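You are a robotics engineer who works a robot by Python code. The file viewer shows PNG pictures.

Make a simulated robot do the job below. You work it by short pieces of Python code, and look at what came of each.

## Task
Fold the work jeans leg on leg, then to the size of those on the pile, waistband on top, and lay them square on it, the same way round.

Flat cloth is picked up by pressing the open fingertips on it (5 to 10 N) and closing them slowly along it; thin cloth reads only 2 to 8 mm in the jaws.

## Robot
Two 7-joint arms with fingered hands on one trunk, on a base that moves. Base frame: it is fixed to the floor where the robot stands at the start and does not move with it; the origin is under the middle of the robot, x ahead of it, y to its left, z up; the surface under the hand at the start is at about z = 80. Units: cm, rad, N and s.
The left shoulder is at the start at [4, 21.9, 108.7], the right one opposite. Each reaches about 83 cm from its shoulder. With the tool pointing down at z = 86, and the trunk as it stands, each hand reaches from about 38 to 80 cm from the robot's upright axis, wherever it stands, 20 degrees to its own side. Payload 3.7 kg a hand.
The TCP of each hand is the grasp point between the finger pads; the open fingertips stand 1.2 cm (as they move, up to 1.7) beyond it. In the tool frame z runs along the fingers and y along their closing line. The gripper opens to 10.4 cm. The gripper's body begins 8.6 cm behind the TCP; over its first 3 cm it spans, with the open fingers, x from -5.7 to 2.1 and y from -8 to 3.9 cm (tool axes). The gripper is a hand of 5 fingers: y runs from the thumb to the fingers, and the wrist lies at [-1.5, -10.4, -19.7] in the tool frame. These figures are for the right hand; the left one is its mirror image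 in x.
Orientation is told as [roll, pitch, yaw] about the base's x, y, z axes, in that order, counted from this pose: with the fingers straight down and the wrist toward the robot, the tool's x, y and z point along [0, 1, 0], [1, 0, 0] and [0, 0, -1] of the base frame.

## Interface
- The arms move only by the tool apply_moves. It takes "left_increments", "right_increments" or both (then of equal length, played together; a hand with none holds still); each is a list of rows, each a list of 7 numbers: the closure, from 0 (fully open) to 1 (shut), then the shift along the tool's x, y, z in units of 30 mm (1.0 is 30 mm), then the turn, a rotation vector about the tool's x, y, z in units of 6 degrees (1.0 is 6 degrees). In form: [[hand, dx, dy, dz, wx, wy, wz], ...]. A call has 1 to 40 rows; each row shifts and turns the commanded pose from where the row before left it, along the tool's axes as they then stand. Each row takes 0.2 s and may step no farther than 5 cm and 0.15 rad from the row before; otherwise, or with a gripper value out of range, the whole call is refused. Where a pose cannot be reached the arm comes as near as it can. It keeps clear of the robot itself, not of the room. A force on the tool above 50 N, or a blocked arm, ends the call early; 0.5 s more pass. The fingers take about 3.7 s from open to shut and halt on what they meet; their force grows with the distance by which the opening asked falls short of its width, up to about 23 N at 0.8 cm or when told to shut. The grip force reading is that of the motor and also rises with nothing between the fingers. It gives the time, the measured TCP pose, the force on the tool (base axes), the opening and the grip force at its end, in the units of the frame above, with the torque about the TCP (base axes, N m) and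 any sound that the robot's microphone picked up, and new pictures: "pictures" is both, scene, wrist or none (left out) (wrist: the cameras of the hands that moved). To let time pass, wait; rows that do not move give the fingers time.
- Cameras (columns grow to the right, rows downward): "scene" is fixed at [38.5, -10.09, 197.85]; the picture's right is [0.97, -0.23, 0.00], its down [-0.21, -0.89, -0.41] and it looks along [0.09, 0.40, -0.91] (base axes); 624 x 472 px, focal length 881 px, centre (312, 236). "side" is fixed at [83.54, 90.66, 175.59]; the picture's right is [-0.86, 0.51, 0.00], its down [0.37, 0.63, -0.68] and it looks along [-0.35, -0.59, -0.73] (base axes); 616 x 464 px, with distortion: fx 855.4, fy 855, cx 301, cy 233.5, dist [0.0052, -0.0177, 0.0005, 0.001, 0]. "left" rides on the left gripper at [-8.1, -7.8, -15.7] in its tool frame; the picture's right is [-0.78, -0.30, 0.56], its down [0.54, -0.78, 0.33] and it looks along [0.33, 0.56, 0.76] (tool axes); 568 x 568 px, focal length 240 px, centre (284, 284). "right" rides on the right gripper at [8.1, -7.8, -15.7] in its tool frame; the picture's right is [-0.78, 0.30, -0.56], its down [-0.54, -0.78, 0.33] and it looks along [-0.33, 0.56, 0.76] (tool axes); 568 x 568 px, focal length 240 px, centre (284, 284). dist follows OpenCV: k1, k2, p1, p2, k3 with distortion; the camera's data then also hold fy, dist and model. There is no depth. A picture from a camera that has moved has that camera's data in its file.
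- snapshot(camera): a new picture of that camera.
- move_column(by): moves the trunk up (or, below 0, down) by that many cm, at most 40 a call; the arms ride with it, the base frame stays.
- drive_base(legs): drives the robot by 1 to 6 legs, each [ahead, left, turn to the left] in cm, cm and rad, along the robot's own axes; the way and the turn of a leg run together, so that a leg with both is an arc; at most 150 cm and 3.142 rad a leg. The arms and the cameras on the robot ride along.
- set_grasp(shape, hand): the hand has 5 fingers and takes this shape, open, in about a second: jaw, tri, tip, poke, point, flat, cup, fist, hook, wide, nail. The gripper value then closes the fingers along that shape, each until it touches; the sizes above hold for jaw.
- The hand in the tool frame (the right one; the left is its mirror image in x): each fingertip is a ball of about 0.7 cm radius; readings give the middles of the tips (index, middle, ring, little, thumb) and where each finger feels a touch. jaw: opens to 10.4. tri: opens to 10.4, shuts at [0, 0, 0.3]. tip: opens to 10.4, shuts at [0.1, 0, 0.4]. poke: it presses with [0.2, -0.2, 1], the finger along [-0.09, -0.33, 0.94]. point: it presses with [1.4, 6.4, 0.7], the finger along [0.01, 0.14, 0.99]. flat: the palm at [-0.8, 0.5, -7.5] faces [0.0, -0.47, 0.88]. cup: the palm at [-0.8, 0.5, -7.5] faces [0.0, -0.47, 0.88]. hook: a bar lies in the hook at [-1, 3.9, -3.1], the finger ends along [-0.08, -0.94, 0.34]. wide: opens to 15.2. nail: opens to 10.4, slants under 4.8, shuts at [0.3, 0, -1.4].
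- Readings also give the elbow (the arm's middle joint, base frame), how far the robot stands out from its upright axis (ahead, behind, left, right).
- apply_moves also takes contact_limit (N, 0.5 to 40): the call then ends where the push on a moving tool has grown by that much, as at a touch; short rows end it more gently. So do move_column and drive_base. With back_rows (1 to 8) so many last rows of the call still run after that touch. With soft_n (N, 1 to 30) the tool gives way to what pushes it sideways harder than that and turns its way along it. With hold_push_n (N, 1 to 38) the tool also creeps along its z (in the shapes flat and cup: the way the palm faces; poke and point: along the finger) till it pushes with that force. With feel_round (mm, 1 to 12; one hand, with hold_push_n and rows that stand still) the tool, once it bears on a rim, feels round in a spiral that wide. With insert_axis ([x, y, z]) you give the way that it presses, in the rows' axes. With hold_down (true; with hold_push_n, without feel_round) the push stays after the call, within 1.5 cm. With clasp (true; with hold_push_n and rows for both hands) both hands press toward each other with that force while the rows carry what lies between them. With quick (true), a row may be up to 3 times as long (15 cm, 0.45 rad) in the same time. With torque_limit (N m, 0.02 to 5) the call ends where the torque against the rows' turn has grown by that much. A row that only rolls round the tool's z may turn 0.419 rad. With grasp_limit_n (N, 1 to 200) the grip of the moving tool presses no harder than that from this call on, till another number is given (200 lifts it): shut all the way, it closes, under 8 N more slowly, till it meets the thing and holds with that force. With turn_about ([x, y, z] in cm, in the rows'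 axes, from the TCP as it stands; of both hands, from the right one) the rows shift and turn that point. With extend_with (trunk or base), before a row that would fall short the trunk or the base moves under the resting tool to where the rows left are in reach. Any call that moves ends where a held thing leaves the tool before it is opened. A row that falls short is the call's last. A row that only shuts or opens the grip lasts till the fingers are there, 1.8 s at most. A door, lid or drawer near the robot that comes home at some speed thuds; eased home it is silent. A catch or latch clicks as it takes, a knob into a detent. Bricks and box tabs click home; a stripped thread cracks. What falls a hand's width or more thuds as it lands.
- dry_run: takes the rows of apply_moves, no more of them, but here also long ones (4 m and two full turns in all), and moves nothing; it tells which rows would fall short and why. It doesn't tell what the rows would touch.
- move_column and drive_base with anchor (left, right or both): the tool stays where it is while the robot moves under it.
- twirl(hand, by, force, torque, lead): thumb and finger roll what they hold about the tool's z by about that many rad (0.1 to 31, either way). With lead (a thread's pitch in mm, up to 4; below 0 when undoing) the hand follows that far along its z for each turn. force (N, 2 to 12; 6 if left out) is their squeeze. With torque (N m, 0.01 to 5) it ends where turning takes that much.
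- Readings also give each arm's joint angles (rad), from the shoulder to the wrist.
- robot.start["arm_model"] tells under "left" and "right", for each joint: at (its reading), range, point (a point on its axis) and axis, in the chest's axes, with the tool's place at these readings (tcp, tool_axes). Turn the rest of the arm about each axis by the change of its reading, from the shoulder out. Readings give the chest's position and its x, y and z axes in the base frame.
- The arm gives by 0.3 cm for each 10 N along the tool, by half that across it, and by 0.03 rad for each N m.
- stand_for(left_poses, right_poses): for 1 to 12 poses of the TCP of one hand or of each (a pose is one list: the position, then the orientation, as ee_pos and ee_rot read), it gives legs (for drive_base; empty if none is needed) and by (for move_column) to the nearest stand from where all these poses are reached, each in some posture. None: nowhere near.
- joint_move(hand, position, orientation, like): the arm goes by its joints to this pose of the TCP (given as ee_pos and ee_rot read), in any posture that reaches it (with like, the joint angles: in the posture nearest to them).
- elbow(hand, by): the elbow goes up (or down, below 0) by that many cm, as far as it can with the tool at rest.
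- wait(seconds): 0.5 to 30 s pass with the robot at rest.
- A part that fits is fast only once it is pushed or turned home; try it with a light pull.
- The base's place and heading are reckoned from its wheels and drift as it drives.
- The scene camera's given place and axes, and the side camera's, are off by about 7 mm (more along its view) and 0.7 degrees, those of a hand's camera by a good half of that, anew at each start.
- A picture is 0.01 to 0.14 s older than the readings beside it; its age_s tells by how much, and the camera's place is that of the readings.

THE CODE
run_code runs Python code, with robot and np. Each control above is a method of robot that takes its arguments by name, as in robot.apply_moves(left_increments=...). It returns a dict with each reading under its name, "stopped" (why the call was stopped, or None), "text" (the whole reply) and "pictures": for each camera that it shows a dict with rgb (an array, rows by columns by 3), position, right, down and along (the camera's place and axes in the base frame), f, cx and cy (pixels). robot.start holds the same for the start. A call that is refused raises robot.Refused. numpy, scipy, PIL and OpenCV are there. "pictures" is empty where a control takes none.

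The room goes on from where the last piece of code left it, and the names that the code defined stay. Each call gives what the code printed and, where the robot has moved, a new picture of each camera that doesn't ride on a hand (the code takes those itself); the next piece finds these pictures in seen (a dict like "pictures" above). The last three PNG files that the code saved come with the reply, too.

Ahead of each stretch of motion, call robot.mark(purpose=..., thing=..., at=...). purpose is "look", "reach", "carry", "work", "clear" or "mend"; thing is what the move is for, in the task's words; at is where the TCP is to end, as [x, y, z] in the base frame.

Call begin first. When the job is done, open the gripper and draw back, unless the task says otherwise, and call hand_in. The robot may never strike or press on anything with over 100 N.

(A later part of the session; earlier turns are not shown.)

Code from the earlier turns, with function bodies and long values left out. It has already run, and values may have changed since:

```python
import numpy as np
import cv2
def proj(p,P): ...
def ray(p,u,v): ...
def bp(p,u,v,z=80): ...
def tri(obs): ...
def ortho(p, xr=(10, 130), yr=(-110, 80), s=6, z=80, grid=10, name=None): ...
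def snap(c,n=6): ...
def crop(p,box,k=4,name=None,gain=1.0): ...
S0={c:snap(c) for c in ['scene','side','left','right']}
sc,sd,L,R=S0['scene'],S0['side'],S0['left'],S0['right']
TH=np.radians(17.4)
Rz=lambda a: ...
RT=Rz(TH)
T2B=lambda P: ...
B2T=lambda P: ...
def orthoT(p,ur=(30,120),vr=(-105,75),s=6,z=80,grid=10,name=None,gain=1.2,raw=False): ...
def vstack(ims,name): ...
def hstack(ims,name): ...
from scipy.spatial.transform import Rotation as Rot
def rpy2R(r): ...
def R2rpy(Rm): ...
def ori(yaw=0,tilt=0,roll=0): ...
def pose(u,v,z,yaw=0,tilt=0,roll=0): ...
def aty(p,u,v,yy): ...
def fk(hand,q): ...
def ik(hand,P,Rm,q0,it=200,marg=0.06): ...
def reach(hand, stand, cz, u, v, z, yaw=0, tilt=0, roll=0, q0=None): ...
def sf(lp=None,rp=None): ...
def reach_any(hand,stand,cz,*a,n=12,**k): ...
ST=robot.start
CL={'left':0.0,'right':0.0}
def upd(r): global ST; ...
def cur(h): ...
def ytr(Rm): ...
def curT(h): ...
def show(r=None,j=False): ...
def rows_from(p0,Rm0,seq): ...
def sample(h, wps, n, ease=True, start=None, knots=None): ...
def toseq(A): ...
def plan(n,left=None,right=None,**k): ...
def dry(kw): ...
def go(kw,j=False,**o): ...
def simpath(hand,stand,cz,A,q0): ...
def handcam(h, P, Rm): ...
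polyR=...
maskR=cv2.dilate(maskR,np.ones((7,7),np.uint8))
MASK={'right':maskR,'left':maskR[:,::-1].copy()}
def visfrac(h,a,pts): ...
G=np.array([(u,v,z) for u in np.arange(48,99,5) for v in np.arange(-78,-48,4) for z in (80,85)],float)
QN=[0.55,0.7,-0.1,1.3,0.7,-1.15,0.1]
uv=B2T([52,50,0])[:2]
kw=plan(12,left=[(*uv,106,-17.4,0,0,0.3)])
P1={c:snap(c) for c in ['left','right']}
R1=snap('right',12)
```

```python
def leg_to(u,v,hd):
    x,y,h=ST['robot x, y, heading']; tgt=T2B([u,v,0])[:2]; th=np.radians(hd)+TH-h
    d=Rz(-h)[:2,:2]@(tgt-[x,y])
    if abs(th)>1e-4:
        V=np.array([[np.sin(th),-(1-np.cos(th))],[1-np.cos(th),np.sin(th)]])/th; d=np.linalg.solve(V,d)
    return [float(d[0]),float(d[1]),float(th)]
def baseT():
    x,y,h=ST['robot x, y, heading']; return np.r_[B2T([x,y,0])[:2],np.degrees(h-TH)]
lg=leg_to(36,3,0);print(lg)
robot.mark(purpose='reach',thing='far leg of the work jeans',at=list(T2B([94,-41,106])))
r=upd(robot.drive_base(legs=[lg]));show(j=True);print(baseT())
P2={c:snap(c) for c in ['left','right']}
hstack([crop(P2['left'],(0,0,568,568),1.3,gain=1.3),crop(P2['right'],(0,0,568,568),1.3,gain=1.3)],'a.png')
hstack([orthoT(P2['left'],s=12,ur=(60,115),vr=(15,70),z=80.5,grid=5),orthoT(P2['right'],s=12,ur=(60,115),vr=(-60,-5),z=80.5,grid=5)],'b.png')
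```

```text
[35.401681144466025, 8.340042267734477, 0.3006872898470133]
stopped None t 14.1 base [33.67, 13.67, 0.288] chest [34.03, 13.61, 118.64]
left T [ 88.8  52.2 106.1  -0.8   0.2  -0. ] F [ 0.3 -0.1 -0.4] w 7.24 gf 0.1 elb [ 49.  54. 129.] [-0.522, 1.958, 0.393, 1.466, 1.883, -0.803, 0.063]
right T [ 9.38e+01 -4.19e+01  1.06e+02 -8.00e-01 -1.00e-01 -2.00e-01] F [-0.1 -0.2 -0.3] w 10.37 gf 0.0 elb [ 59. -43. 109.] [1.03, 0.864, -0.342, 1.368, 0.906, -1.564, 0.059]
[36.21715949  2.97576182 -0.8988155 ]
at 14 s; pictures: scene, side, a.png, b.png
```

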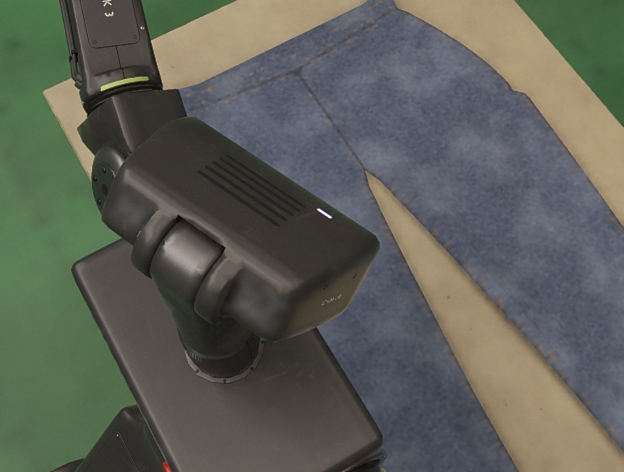

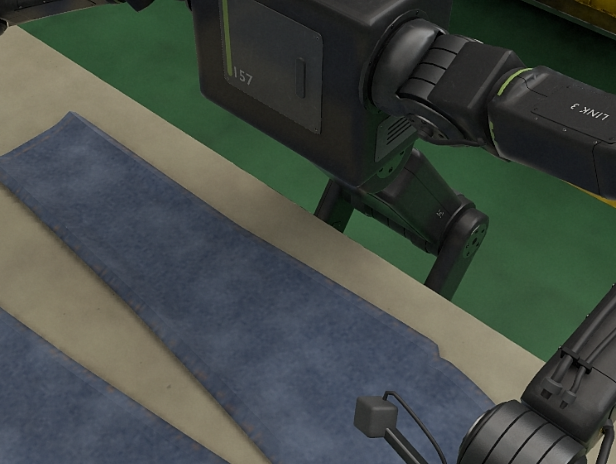

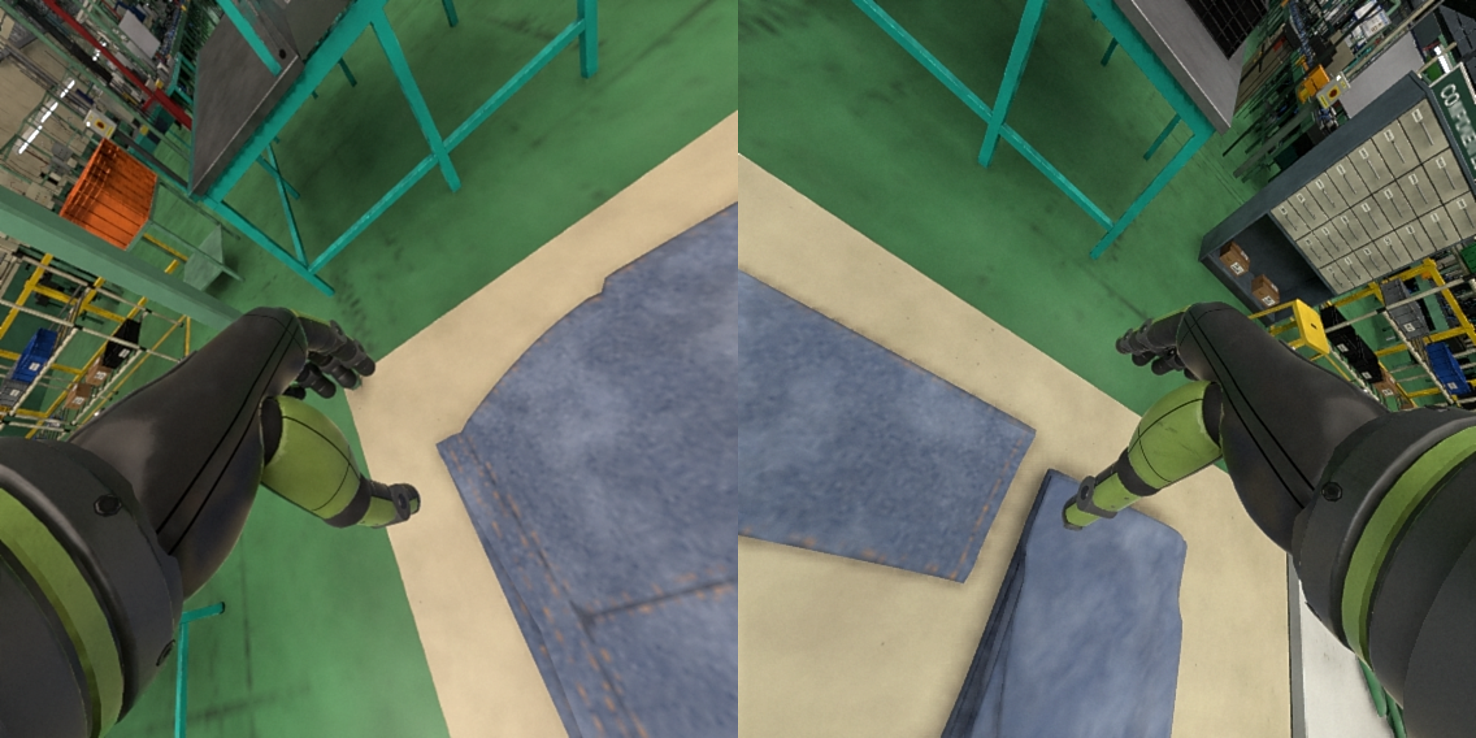

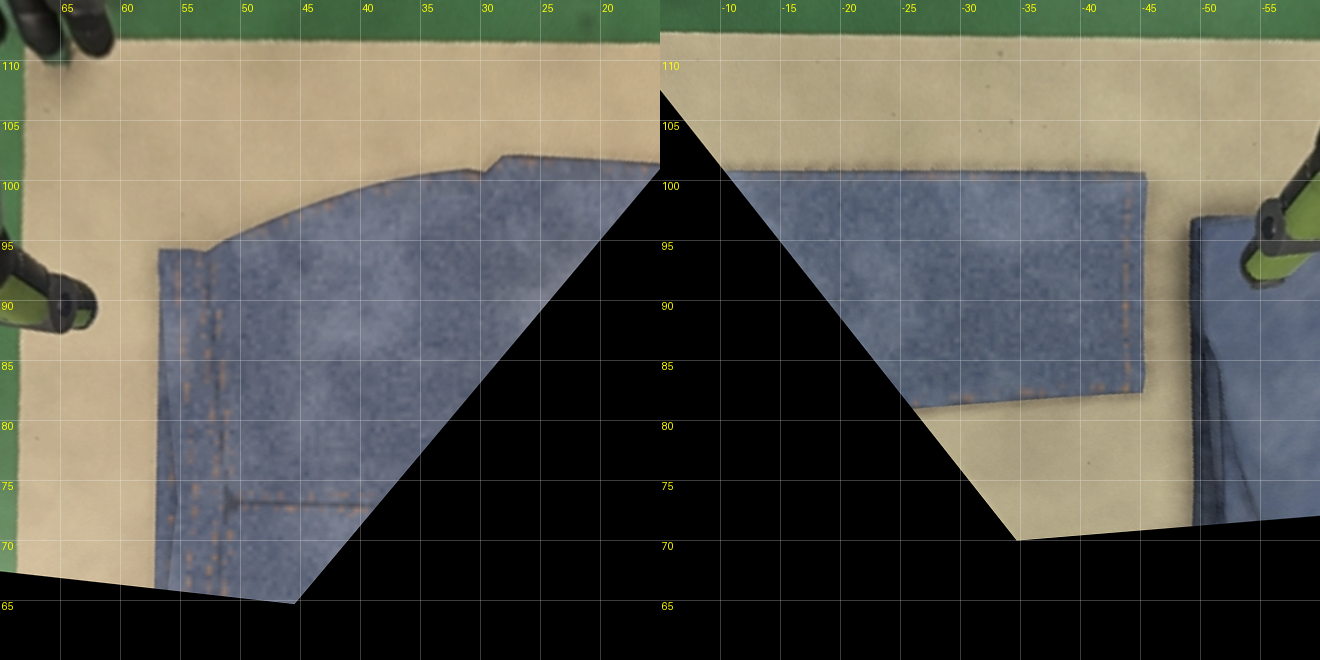

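```python
print(ST['left_fingertips'],ST['left_grip_width'])
TIPS=[]
def logtips():
    for h in ('left','right'): TIPS.append((h,CL[h],ST[h+'_grip_width'],ST[h+'_fingertips']))
logtips()
robot.mark(purpose='reach',thing='far edge of the work jeans, at waistband and hem',at=list(T2B([98.6,-40.5,81.5])))
kw=plan(14,left=[(93.0,51.5,85.5,0,0,0,0.45)],right=[(98.6,-40.5,85.5,0,0,0,0.45)])
d=dry(kw)
if 'every row' in d['text']:
    go(kw,j=True);logtips();print(TIPS[-2:])
    P3={c:snap(c) for c in ['left','right']}
    hstack([crop(P3['left'],(0,0,568,568),1.3,gain=1.3),crop(P3['right'],(0,0,568,568),1.3,gain=1.3)],'a.png')
    hstack([orthoT(P3['left'],s=18,ur=(75,110),vr=(30,65),z=80.7,grid=5),orthoT(P3['right'],s=18,ur=(75,110),vr=(-55,-20),z=80.7,grid=5)],'b.png')
```

```text
[[-0.62, 4.41, 0.4], [1.07, 4.47, 0.41], [2.67, 4.45, -0.03], [4.36, 4.54, -1.32], [0.03, -4.38, 0.29]] 7.24
DRY: left hand would fall short: row 14 (row 14: joint 1, 5 at its end (1 is at the shoulder); short by 0.5 cm and 0.0 rad; another posture of the arm reaches the last pose; with extend_with the robot looks for a place from which the rows are in reach)
left fingertips at the last pose, as now bent (base frame): [[77.7, 77.7, 85.2], [77.2, 79.3, 85.2], [76.7, 80.8, 85.6], [76.5, 82.4, 86.9], [69.2, 75.6, 85.3]]
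right fingertips at the last pose, as now bent (base frame): [[111.6, -6.9, 85.2], [112.2, -8.5, 85.1], [112.7, -10.1, 85.5], [112.9, -11.6, 87.4], [100.6, -11.0, 85.3]]
at 14 s; pictures: scene, side
```

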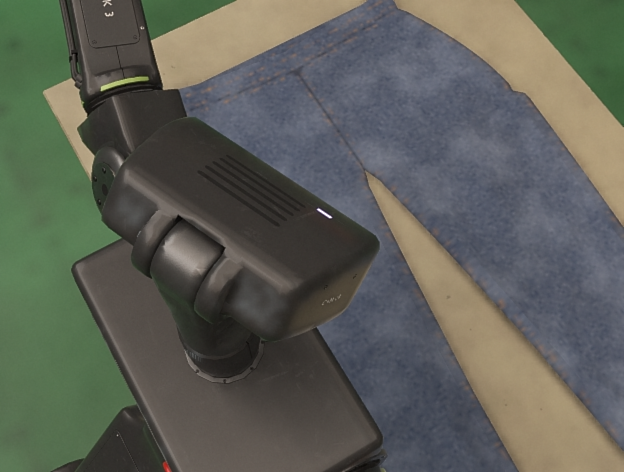

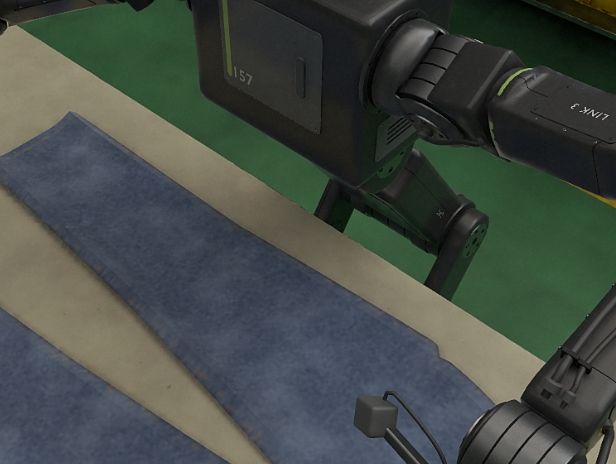

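```python
bt=baseT()
q,e,el=reach('left',bt,118.6,93,51.5,91,0,0,q0=[0.8,0.85,-0.3,1.2,0.9,-1.3,-0.1]);print(q.round(2),e,el)
q0=np.array(ST['left_joint angles'])
Rs=RT@Rz(np.radians(bt[2]));c=T2B([bt[0],bt[1],118.6])
print([B2T(Rs@fk('left',q0+(q-q0)*t)[0]+c).round(0).tolist() for t in np.linspace(0,1,7)])
p=pose(93,51.5,91)
robot.mark(purpose='reach',thing='far corner of the waistband',at=list(T2B([93,51.5,81.5])))
upd(robot.joint_move(hand='left',position=p[:3],orientation=p[3:],like=list(map(float,q))));show(j=True)
kw=plan(12,left=[(93.0,51.5,85.5,0,0,0,0.45)],right=[(98.6,-40.5,85.5,0,0,0,0.45)])
d=dry(kw)
if 'every row' in d['text']:
    robot.mark(purpose='reach',thing='far edge of the work jeans, at waistband and hem',at=list(T2B([98.6,-40.5,81.5])))
    go(kw,j=True);logtips();print(TIPS[-2:])
    P3={c:snap(c) for c in ['left','right']}
    hstack([crop(P3['left'],(0,0,568,568),1.3,gain=1.3),crop(P3['right'],(0,0,568,568),1.3,gain=1.3)],'a.png')
    hstack([orthoT(P3['left'],s=18,ur=(75,110),vr=(30,65),z=80.7,grid=5),orthoT(P3['right'],s=18,ur=(75,110),vr=(-55,-20),z=80.7,grid=5)],'b.png')
```

```text
[ 0.64  0.91 -0.23  1.28  0.95 -1.21 -0.08] 0.005022845642480008 [ 54.27763329  49.10954039 103.88090587]
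[[89.0, 52.0, 106.0], [85.0, 59.0, 106.0], [83.0, 63.0, 102.0], [83.0, 64.0, 98.0], [84.0, 62.0, 94.0], [88.0, 58.0, 91.0], [93.0, 51.0, 91.0]]
stopped None t 17.0 base [33.66, 13.66, 0.288] chest [34.01, 13.59, 118.69]
left T [93.  51.4 91.   0.1 -0.   0.1] F [-0.1 -0.1 -0.1] w 7.24 gf 0.0 elb [ 54.  49. 104.] [0.627, 0.909, -0.222, 1.3, 0.946, -1.211, -0.075]
right T [ 9.37e+01 -4.19e+01  1.06e+02 -8.00e-01 -1.00e-01 -2.00e-01] F [-0.1  0.3 -0.3] w 10.37 gf 0.0 elb [ 59. -43. 109.] [1.025, 0.862, -0.335, 1.37, 0.902, -1.566, 0.058]
DRY: every row is in reach
left fingertips at the last pose, as now bent (base frame): [[77.7, 77.8, 85.1], [77.2, 79.4, 85.1], [76.7, 80.9, 85.5], [76.4, 82.5, 86.8], [69.1, 75.7, 85.2]]
right fingertips at the last pose, as now bent (base frame): [[111.6, -6.8, 85.2], [112.2, -8.4, 85.1], [112.7, -10.1, 85.5], [113.0, -11.6, 87.4], [100.6, -10.9, 85.3]]
stopped None t 19.8 base [33.66, 13.67, 0.288] chest [34.02, 13.61, 118.69]
left T [93.  51.5 85.5  0.1  0.1 -0. ] F [ 0.1 -0.  -0.1] w 5.8 gf 0.1 elb [ 53.  48. 102.] [0.553, 0.864, -0.223, 1.23, 0.932, -1.089, -0.119]
right T [ 98.6 -40.5  85.4  -0.1  -0.4  -0.1] F [ 0.   0.1 -0.3] w 5.68 gf 0.0 elb [ 59. -39. 102.] [0.792, 0.674, -0.387, 1.049, 0.796, -1.084, -0.073]
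  > left joints allow a turn about the tool's z of: [0.873, -2.094]
  > right joints allow a turn about the tool's z of: [1.571, -0.698]
[('left', 0.45, 5.8, [[-0.57, 3.6, 0.4], [1.08, 3.57, 0.45], [2.64, 3.63, 0.01], [4.33, 3.91, -1.22], [-0.06, -3.75, 0.27]]), ('right', 0.45, 5.68, [[0.51, 3.46, 0.43], [-1.16, 3.56, 0.4], [-2.81, 3.55, 0.0], [-4.34, 3.92, -1.28], [-0.02, -3.62, 0.28]])]
at 20 s; pictures: scene, side, a.png, b.png
```

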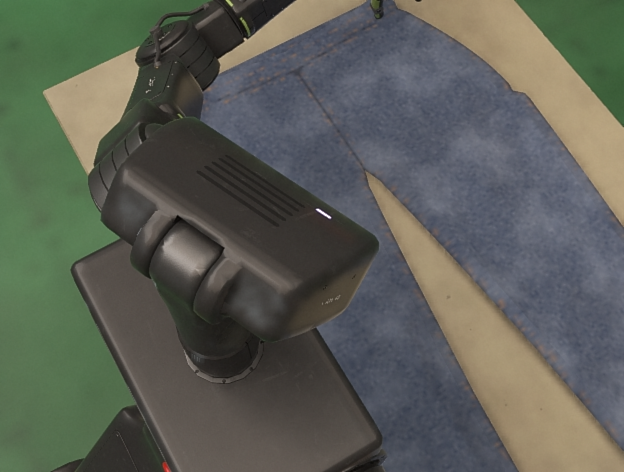

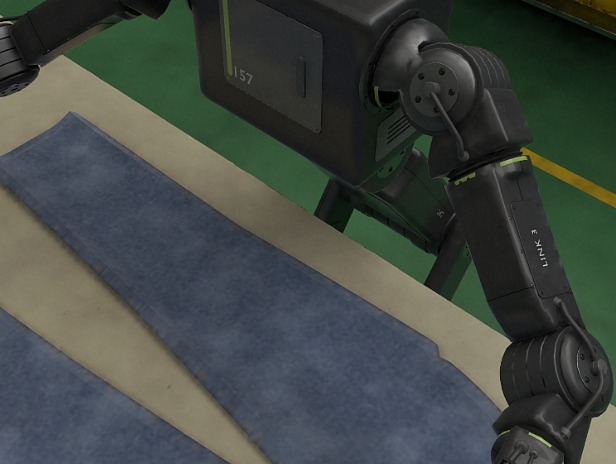

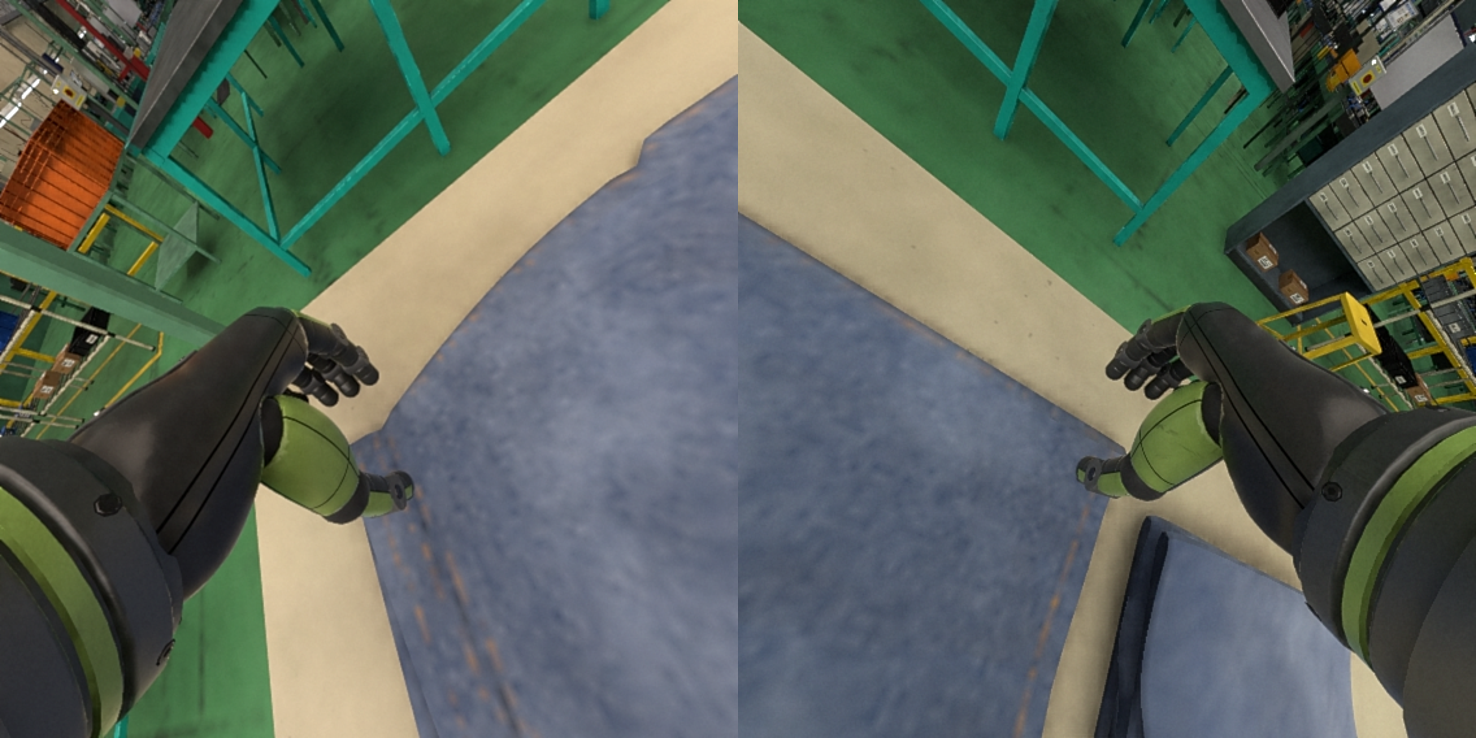

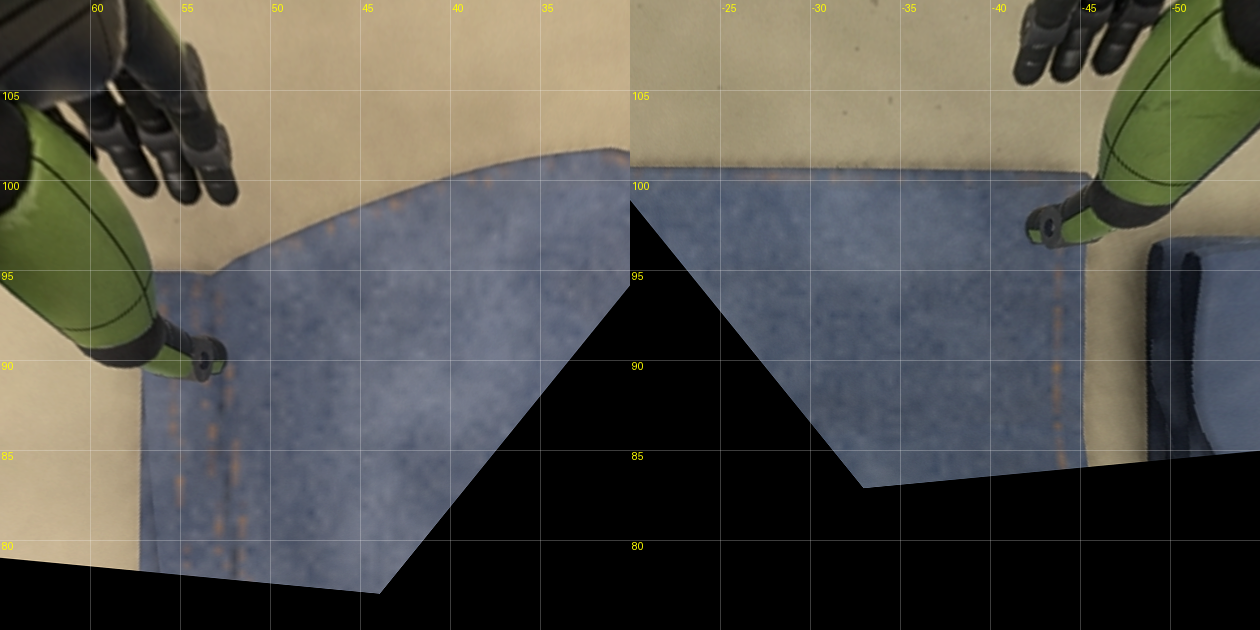

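```python
def hold_rows(n,hands=('left','right')):
    return {h+'_increments':[[CL[h],0,0,0,0,0,0]]*n for h in hands}
def wrist(name='a.png',n=4,k=1.3):
    P={c:snap(c,n) for c in ['left','right']}
    hstack([crop(P['left'],(0,0,568,568),k,gain=1.3),crop(P['right'],(0,0,568,568),k,gain=1.3)],name)
    return P
def wristzoom(P,name='b.png'):
    hstack([crop(P['left'],(200,240,400,440),3.6,gain=1.5),crop(P['right'],(168,240,368,440),3.6,gain=1.5)],name)
kw=plan(5,left=[(93.5,51.5,82.4,0,-2,0,0.45)],right=[(98.6,-40.5,82.4,0,-2,0,0.45)])
go(kw,contact_limit=5)
go(hold_rows(6),hold_push_n=6)
print([ (k,v) for k,v in ST.items() if 'touch' in k or 'feel' in k])
P4=wrist();wristzoom(P4)
```

```text
stopped None t 21.7 base [33.66, 13.67, 0.288] chest [34.03, 13.62, 118.69]
left T [93.5 51.5 82.4 -0.4 -2.  -0.2] F [ 0.1 -0.3 -0.3] w 5.8 gf 0.1 elb [ 55.  47. 101.] 
right T [ 98.7 -40.5  82.4   0.3  -1.7   0.2] F [-0.1 -0.5  0.1] w 5.73 gf 0.0 elb [ 60. -38. 102.] 
  > left joints allow a turn about the tool's z of: [0.698, -1.92]
  > right joints allow a turn about the tool's z of: [1.571, -0.524]
stopped None t 23.3 base [33.66, 13.67, 0.288] chest [33.91, 13.53, 118.69]
left T [93.5 51.5 81.8 -0.3 -1.4 -0.2] F [-1.1  0.5  6.2] w 5.73 gf 0.1 elb [ 55.  47. 101.] 
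right T [ 98.6 -40.5  81.    0.2  -1.5   0.2] F [ 0.  -0.3  1.6] w 5.75 gf 0.0 elb [ 60. -37. 102.] 
  > left_touch: [[-1.03, 3.66, 1.18], [0.81, 3.46, 1.19], -, -, -]
  > right_touch: [[1.03, 3.89, 1.19], -, -, -, -]
  > left joints allow a turn about the tool's z of: [0.698, -1.92]
  > right joints allow a turn about the tool's z of: [1.396, -0.524]
[('left_touch', [[-1.03, 3.66, 1.18], [0.81, 3.46, 1.19], None, None, None]), ('right_touch', [[1.03, 3.89, 1.19], None, None, None, None])]
at 23 s; pictures: scene, side, a.png, b.png
```

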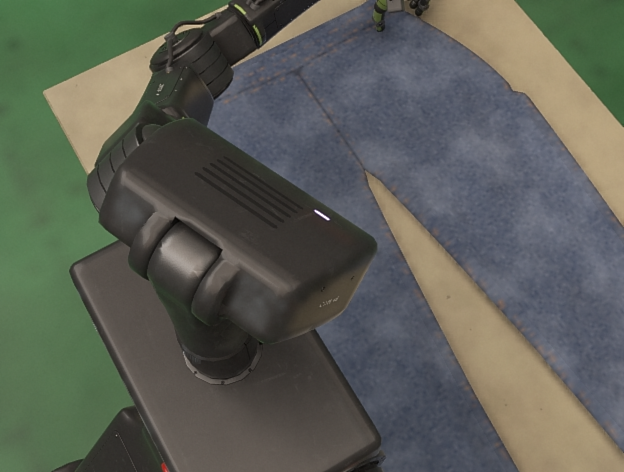

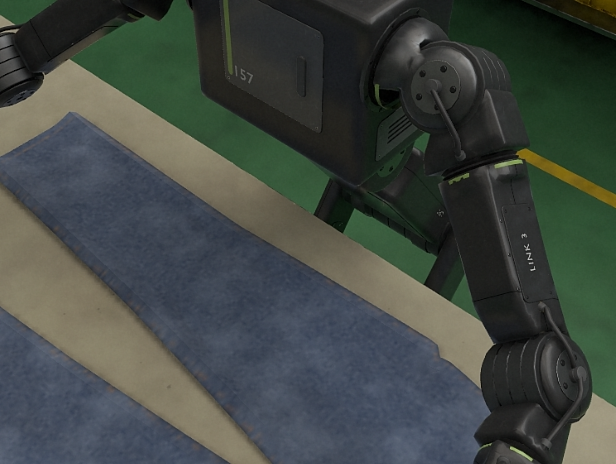

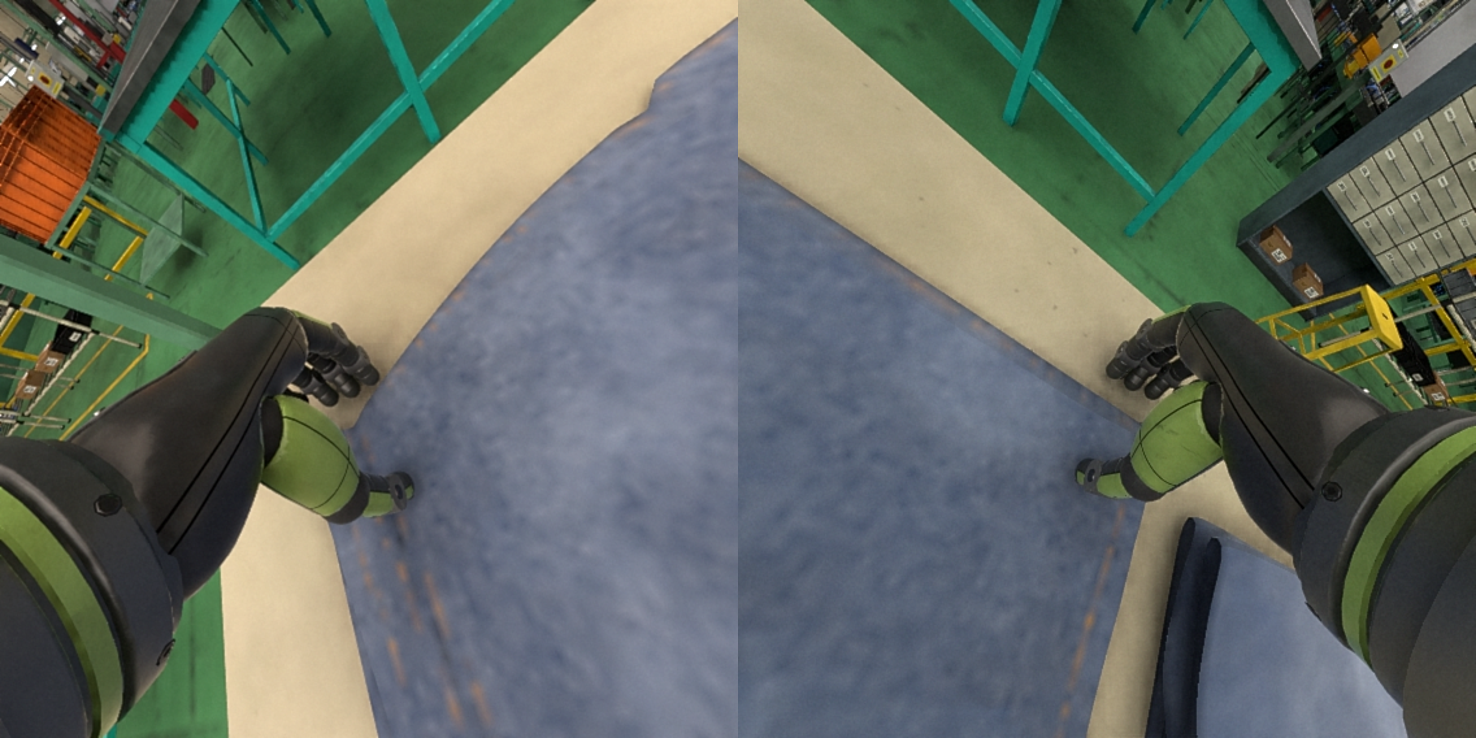

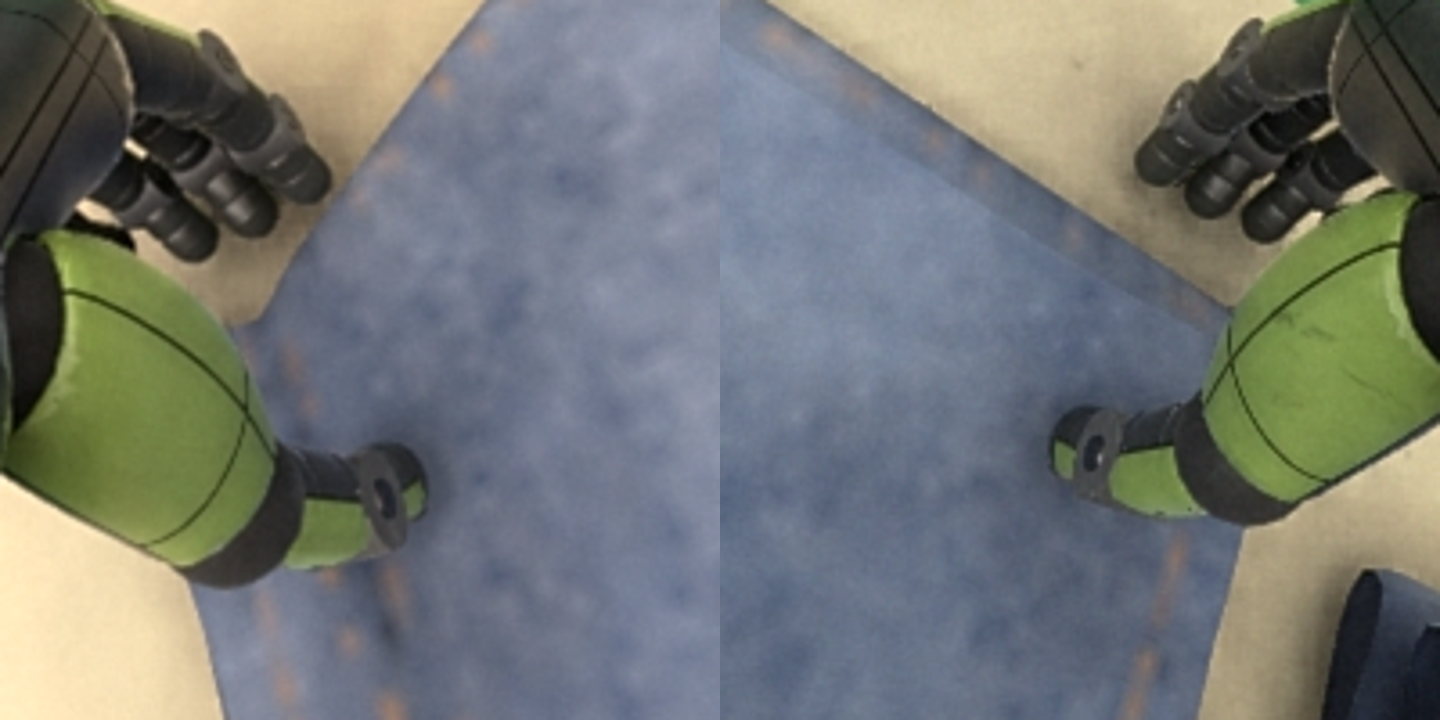

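```python
def pinch_rows(h,shift,n=13,pre=3,post=3,dtilt=0.0,c1=1.0):
    c0=CL[h];rows=[]
    for i in range(pre): rows.append([c0,0,0,0,0,0,0])
    if dtilt:
        for i in range(pre): rows[i][4]=-dtilt/6/pre
    for i in range(n): rows.append([c0+(c1-c0)*(i+1)/n,0,shift/3/n,0,0,0,0])
    rows+= [[c1,0,0,0,0,0,0]]*post
    return rows
# sign check of a tilt about tool x
print(ytr(ori(0,0,0)@Rot.from_rotvec([-np.radians(2),0,0]).as_matrix()))
robot.mark(purpose='work',thing='pinch the far edge of the work jeans',at=list(T2B([96,-40.5,81])))
go({'left_increments':pinch_rows('left',-2.5,dtilt=2),'right_increments':pinch_rows('right',-2.5,dtilt=2)},hold_push_n=7)
P5=wrist();wristzoom(P5)
```

```text
[-4.50428952e-16  2.00000000e+00  2.15585908e-17]
stopped None t 27.6 base [33.66, 13.67, 0.288] chest [33.86, 13.55, 118.69]
left T [91.2 51.4 81.6 -0.2  0.6 -0.3] F [ 3.  -1.8  7.6] w 1.15 gf 23.3 elb [ 51.  48. 100.] 
right T [ 96.4 -40.4  80.9   0.1   1.3   0.5] F [2.2 1.8 8.2] w 0.97 gf 23.3 elb [ 56. -39. 100.] 
  > left_touch: [[-0.88, 1.57, 1.16], -, -, -, -]
  > right_touch: [[1.07, 1.29, 1.12], -, -, -, -]
  > left joints allow a turn about the tool's z of: [0.873, -2.094]
  > right joints allow a turn about the tool's z of: [1.745, -0.698]
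at 28 s; pictures: scene, side, a.png, b.png
```

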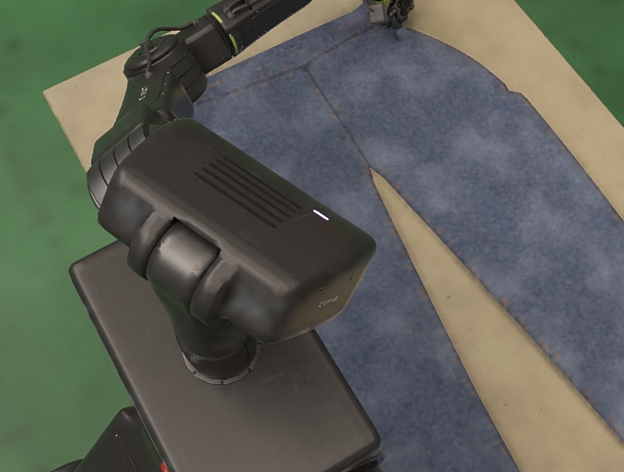

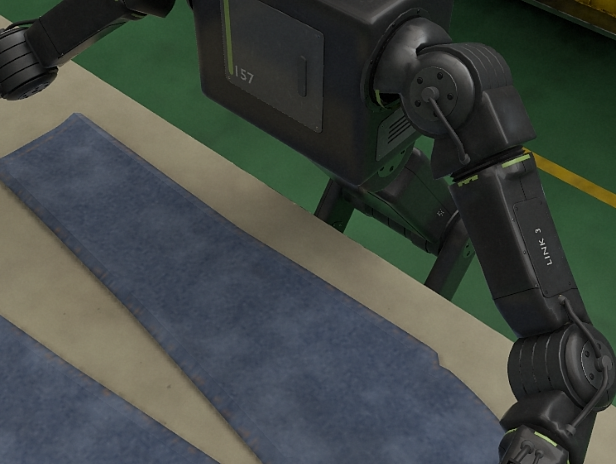

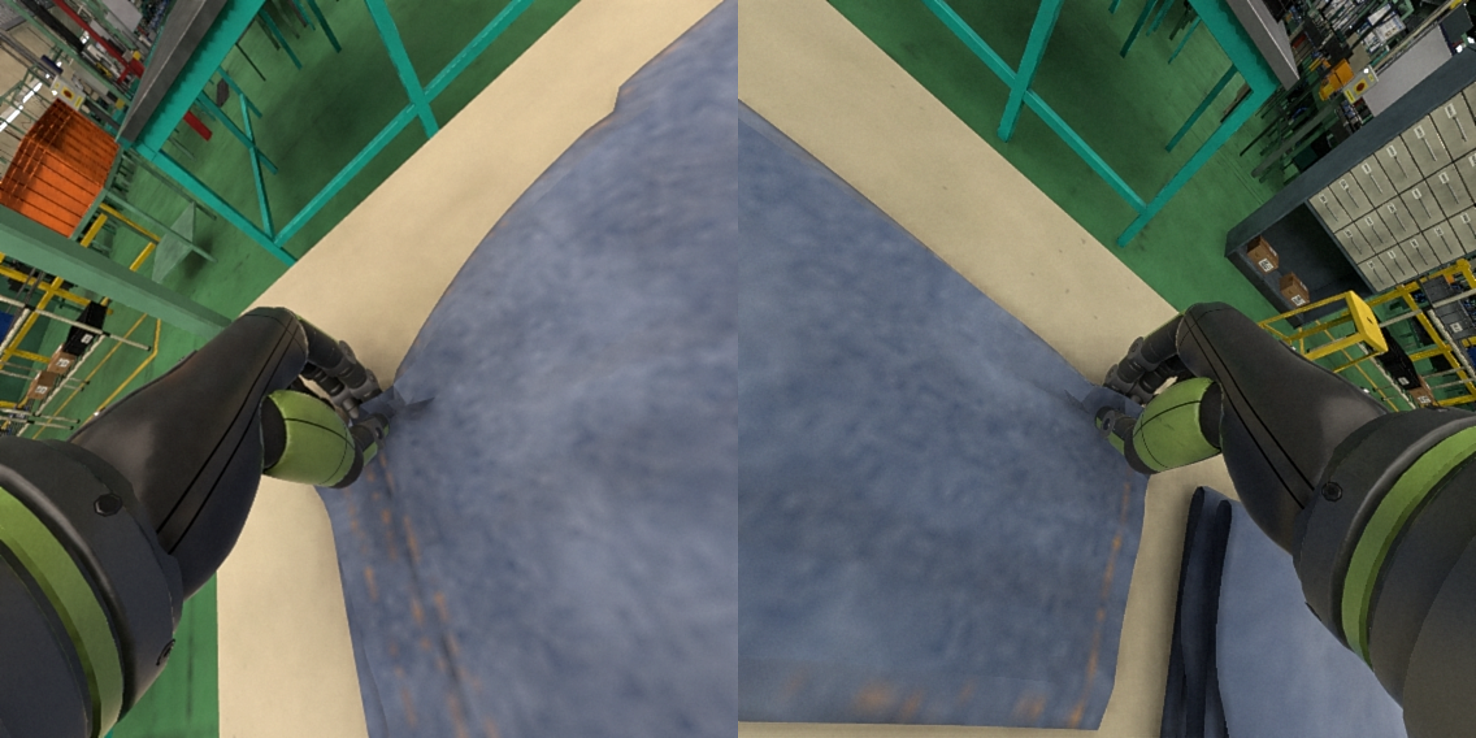

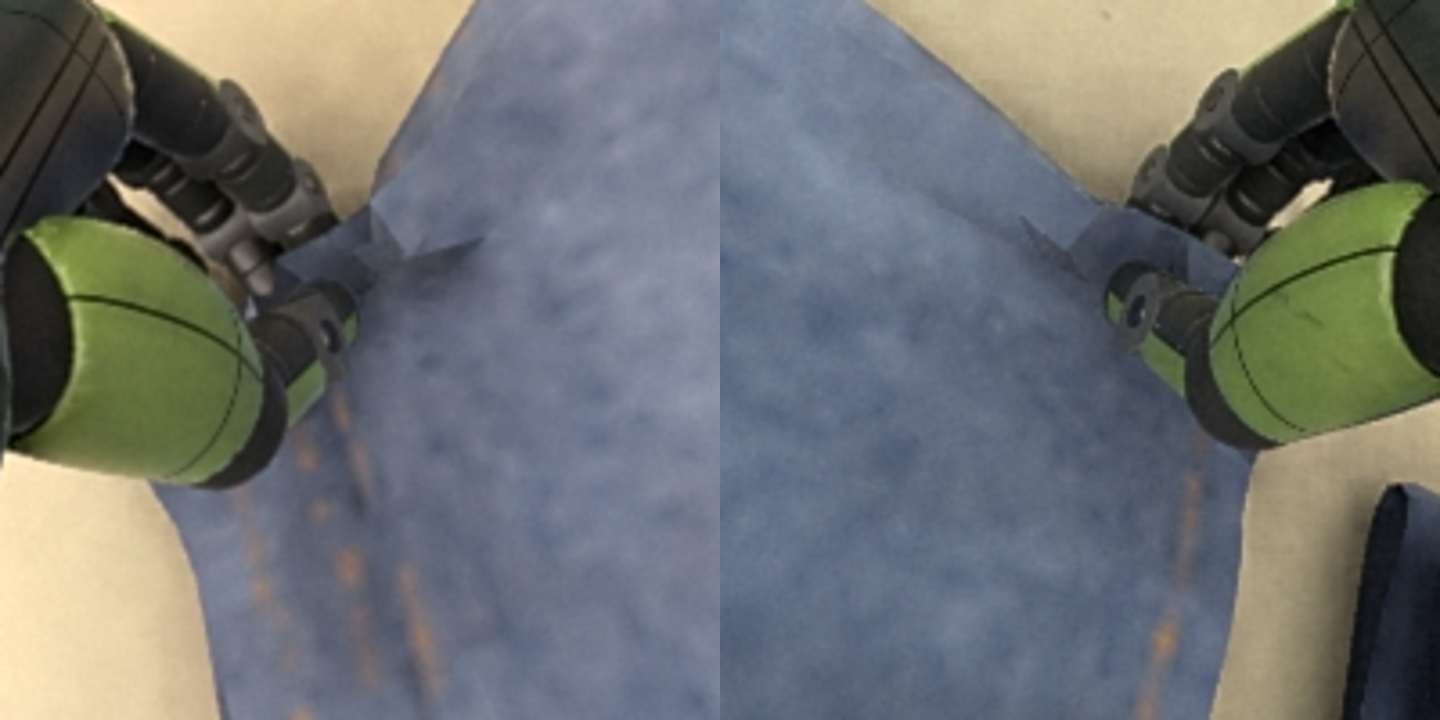

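```python
robot.mark(purpose='work',thing='fold the work jeans leg on leg',at=list(T2B([49,-40.5,85])))
kw=plan(12,left=[(90.3,51.6,86,0,5,0,1),(85.0,51.8,92,0,20,0,1)],right=[(95,-40.5,87,0,5,0,1),(87,-40.7,95.5,0,20,0,1)])
d=dry(kw)
if 'every row' in d['text']:
    go(kw,j=True)
    P6=wrist()
```

```text
DRY: every row is in reach
left fingertips at the last pose, as now bent (base frame): [[67.1, 74.8, 91.6], [66.6, 76.4, 91.7], [65.7, 77.9, 91.9], [65.0, 79.2, 93.1], [65.5, 74.7, 91.6]]
right fingertips at the last pose, as now bent (base frame): [[96.3, -11.9, 95.1], [96.6, -13.6, 95.2], [96.6, -15.2, 95.3], [96.9, -16.8, 96.5], [94.8, -12.8, 95.1]]
stopped None t 30.5 base [33.66, 13.67, 0.288] chest [33.87, 13.53, 118.68]
left T [84.9 51.7 91.5 -0.4 19.3  0.3] F [ 0.5 -2.5 -2. ] w 0.81 gf 22.8 elb [ 39.  52. 102.] [-0.195, 0.998, 0.335, 1.775, 1.026, -0.782, 0.002]
right T [ 86.9 -40.6  95.    0.2  19.   -0.6] F [-0.1  2.1 -1.5] w 0.29 gf 23.1 elb [ 43. -46. 102.] [0.056, 1.019, 0.105, 1.89, 0.845, -0.923, 0.257]
  > left joints allow a turn about the tool's z of: [2.967, -4.189]
  > right joints allow a turn about the tool's z of: [4.014, -3.142]
at 32 s; pictures: scene, side, a.png
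```

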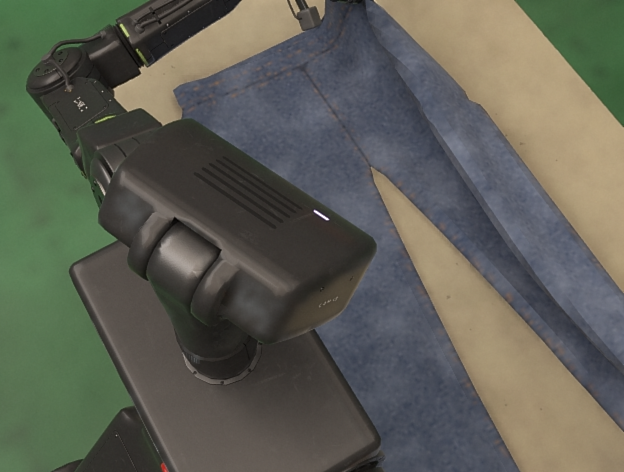

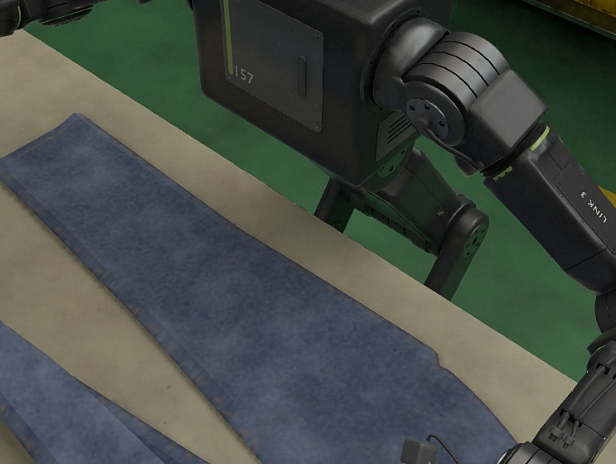

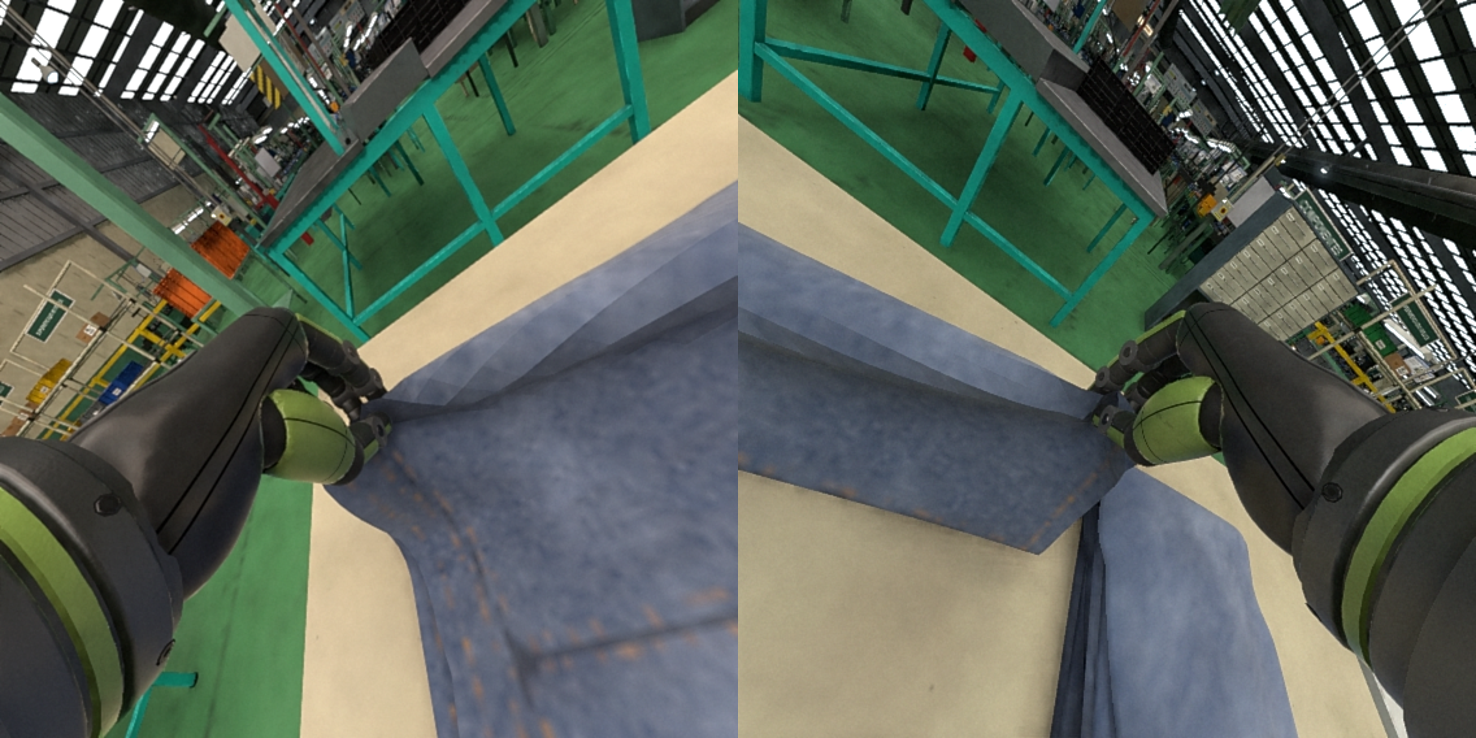

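```python
lg=leg_to(14.2,3,0);print(lg)
r=upd(robot.drive_base(legs=[lg]));show(j=True);print(baseT())
P7=wrist()
```

```text
[-22.007332423005447, -0.15137259327082053, 0.01568728984701334]
stopped None t 34.0 base [12.51, 7.24, 0.311] chest [12.4, 7.07, 118.7]
left T [61.7 52.7 91.6  0.5 19.4  0.3] F [ 1.1 -3.2 -2.4] w 0.81 gf 22.9 elb [ 16.  52. 102.] [-0.194, 0.998, 0.335, 1.773, 1.026, -0.782, 0.002]
right T [ 65.2 -39.6  95.1   1.1  19.1  -0.6] F [-0.1  3.  -1.5] w 0.0 gf 23.1 elb [ 21. -46. 102.] [0.058, 1.019, 0.105, 1.89, 0.846, -0.923, 0.255]
[14.10260185  3.16769967  0.41898743]
at 36 s; pictures: scene, side, a.png
```

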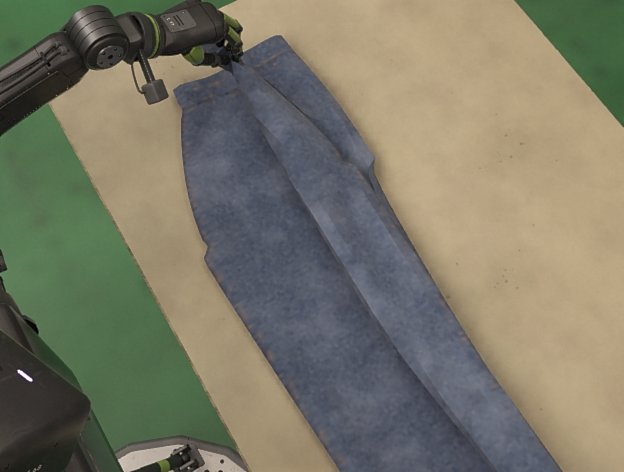

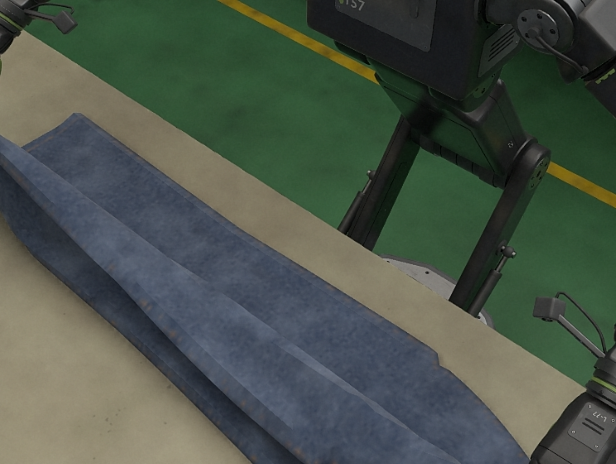

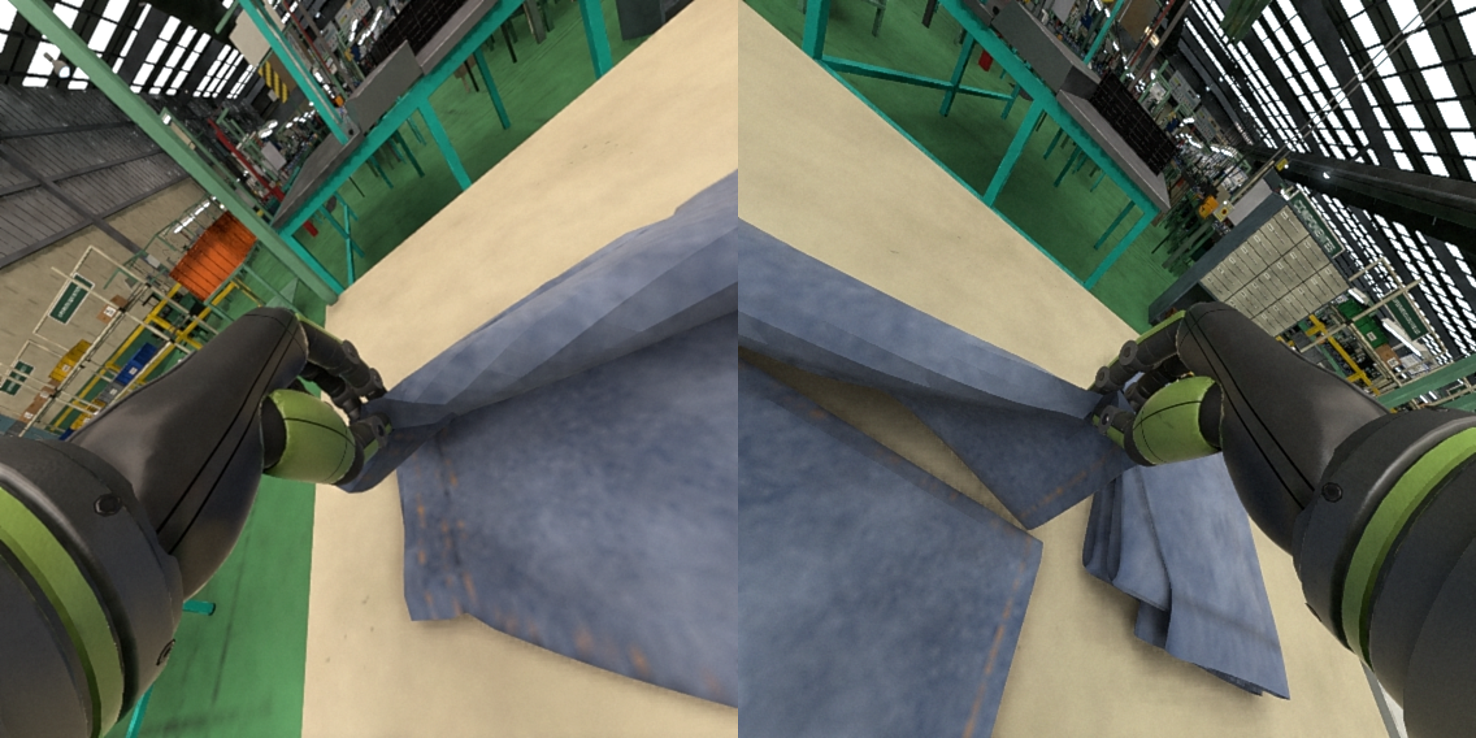

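```python
def fixed(n=4): return {c:snap(c,n) for c in ['scene','side']}
F7=fixed()
vstack([orthoT(F7['scene'],s=10,ur=(35,90),vr=(-55,70),z=80.7,grid=5),orthoT(F7['side'],s=10,ur=(35,90),vr=(-55,70),z=80.7,grid=5,gain=1.7)],'a.png')
hstack([orthoT(P7['left'],s=12,ur=(35,90),vr=(15,70),z=80.9,grid=5,gain=1.5),orthoT(P7['right'],s=12,ur=(35,90),vr=(-65,-10),z=80.7,grid=5,gain=1.5)],'b.png')
```

```text
at 36 s; pictures: a.png, b.png
```

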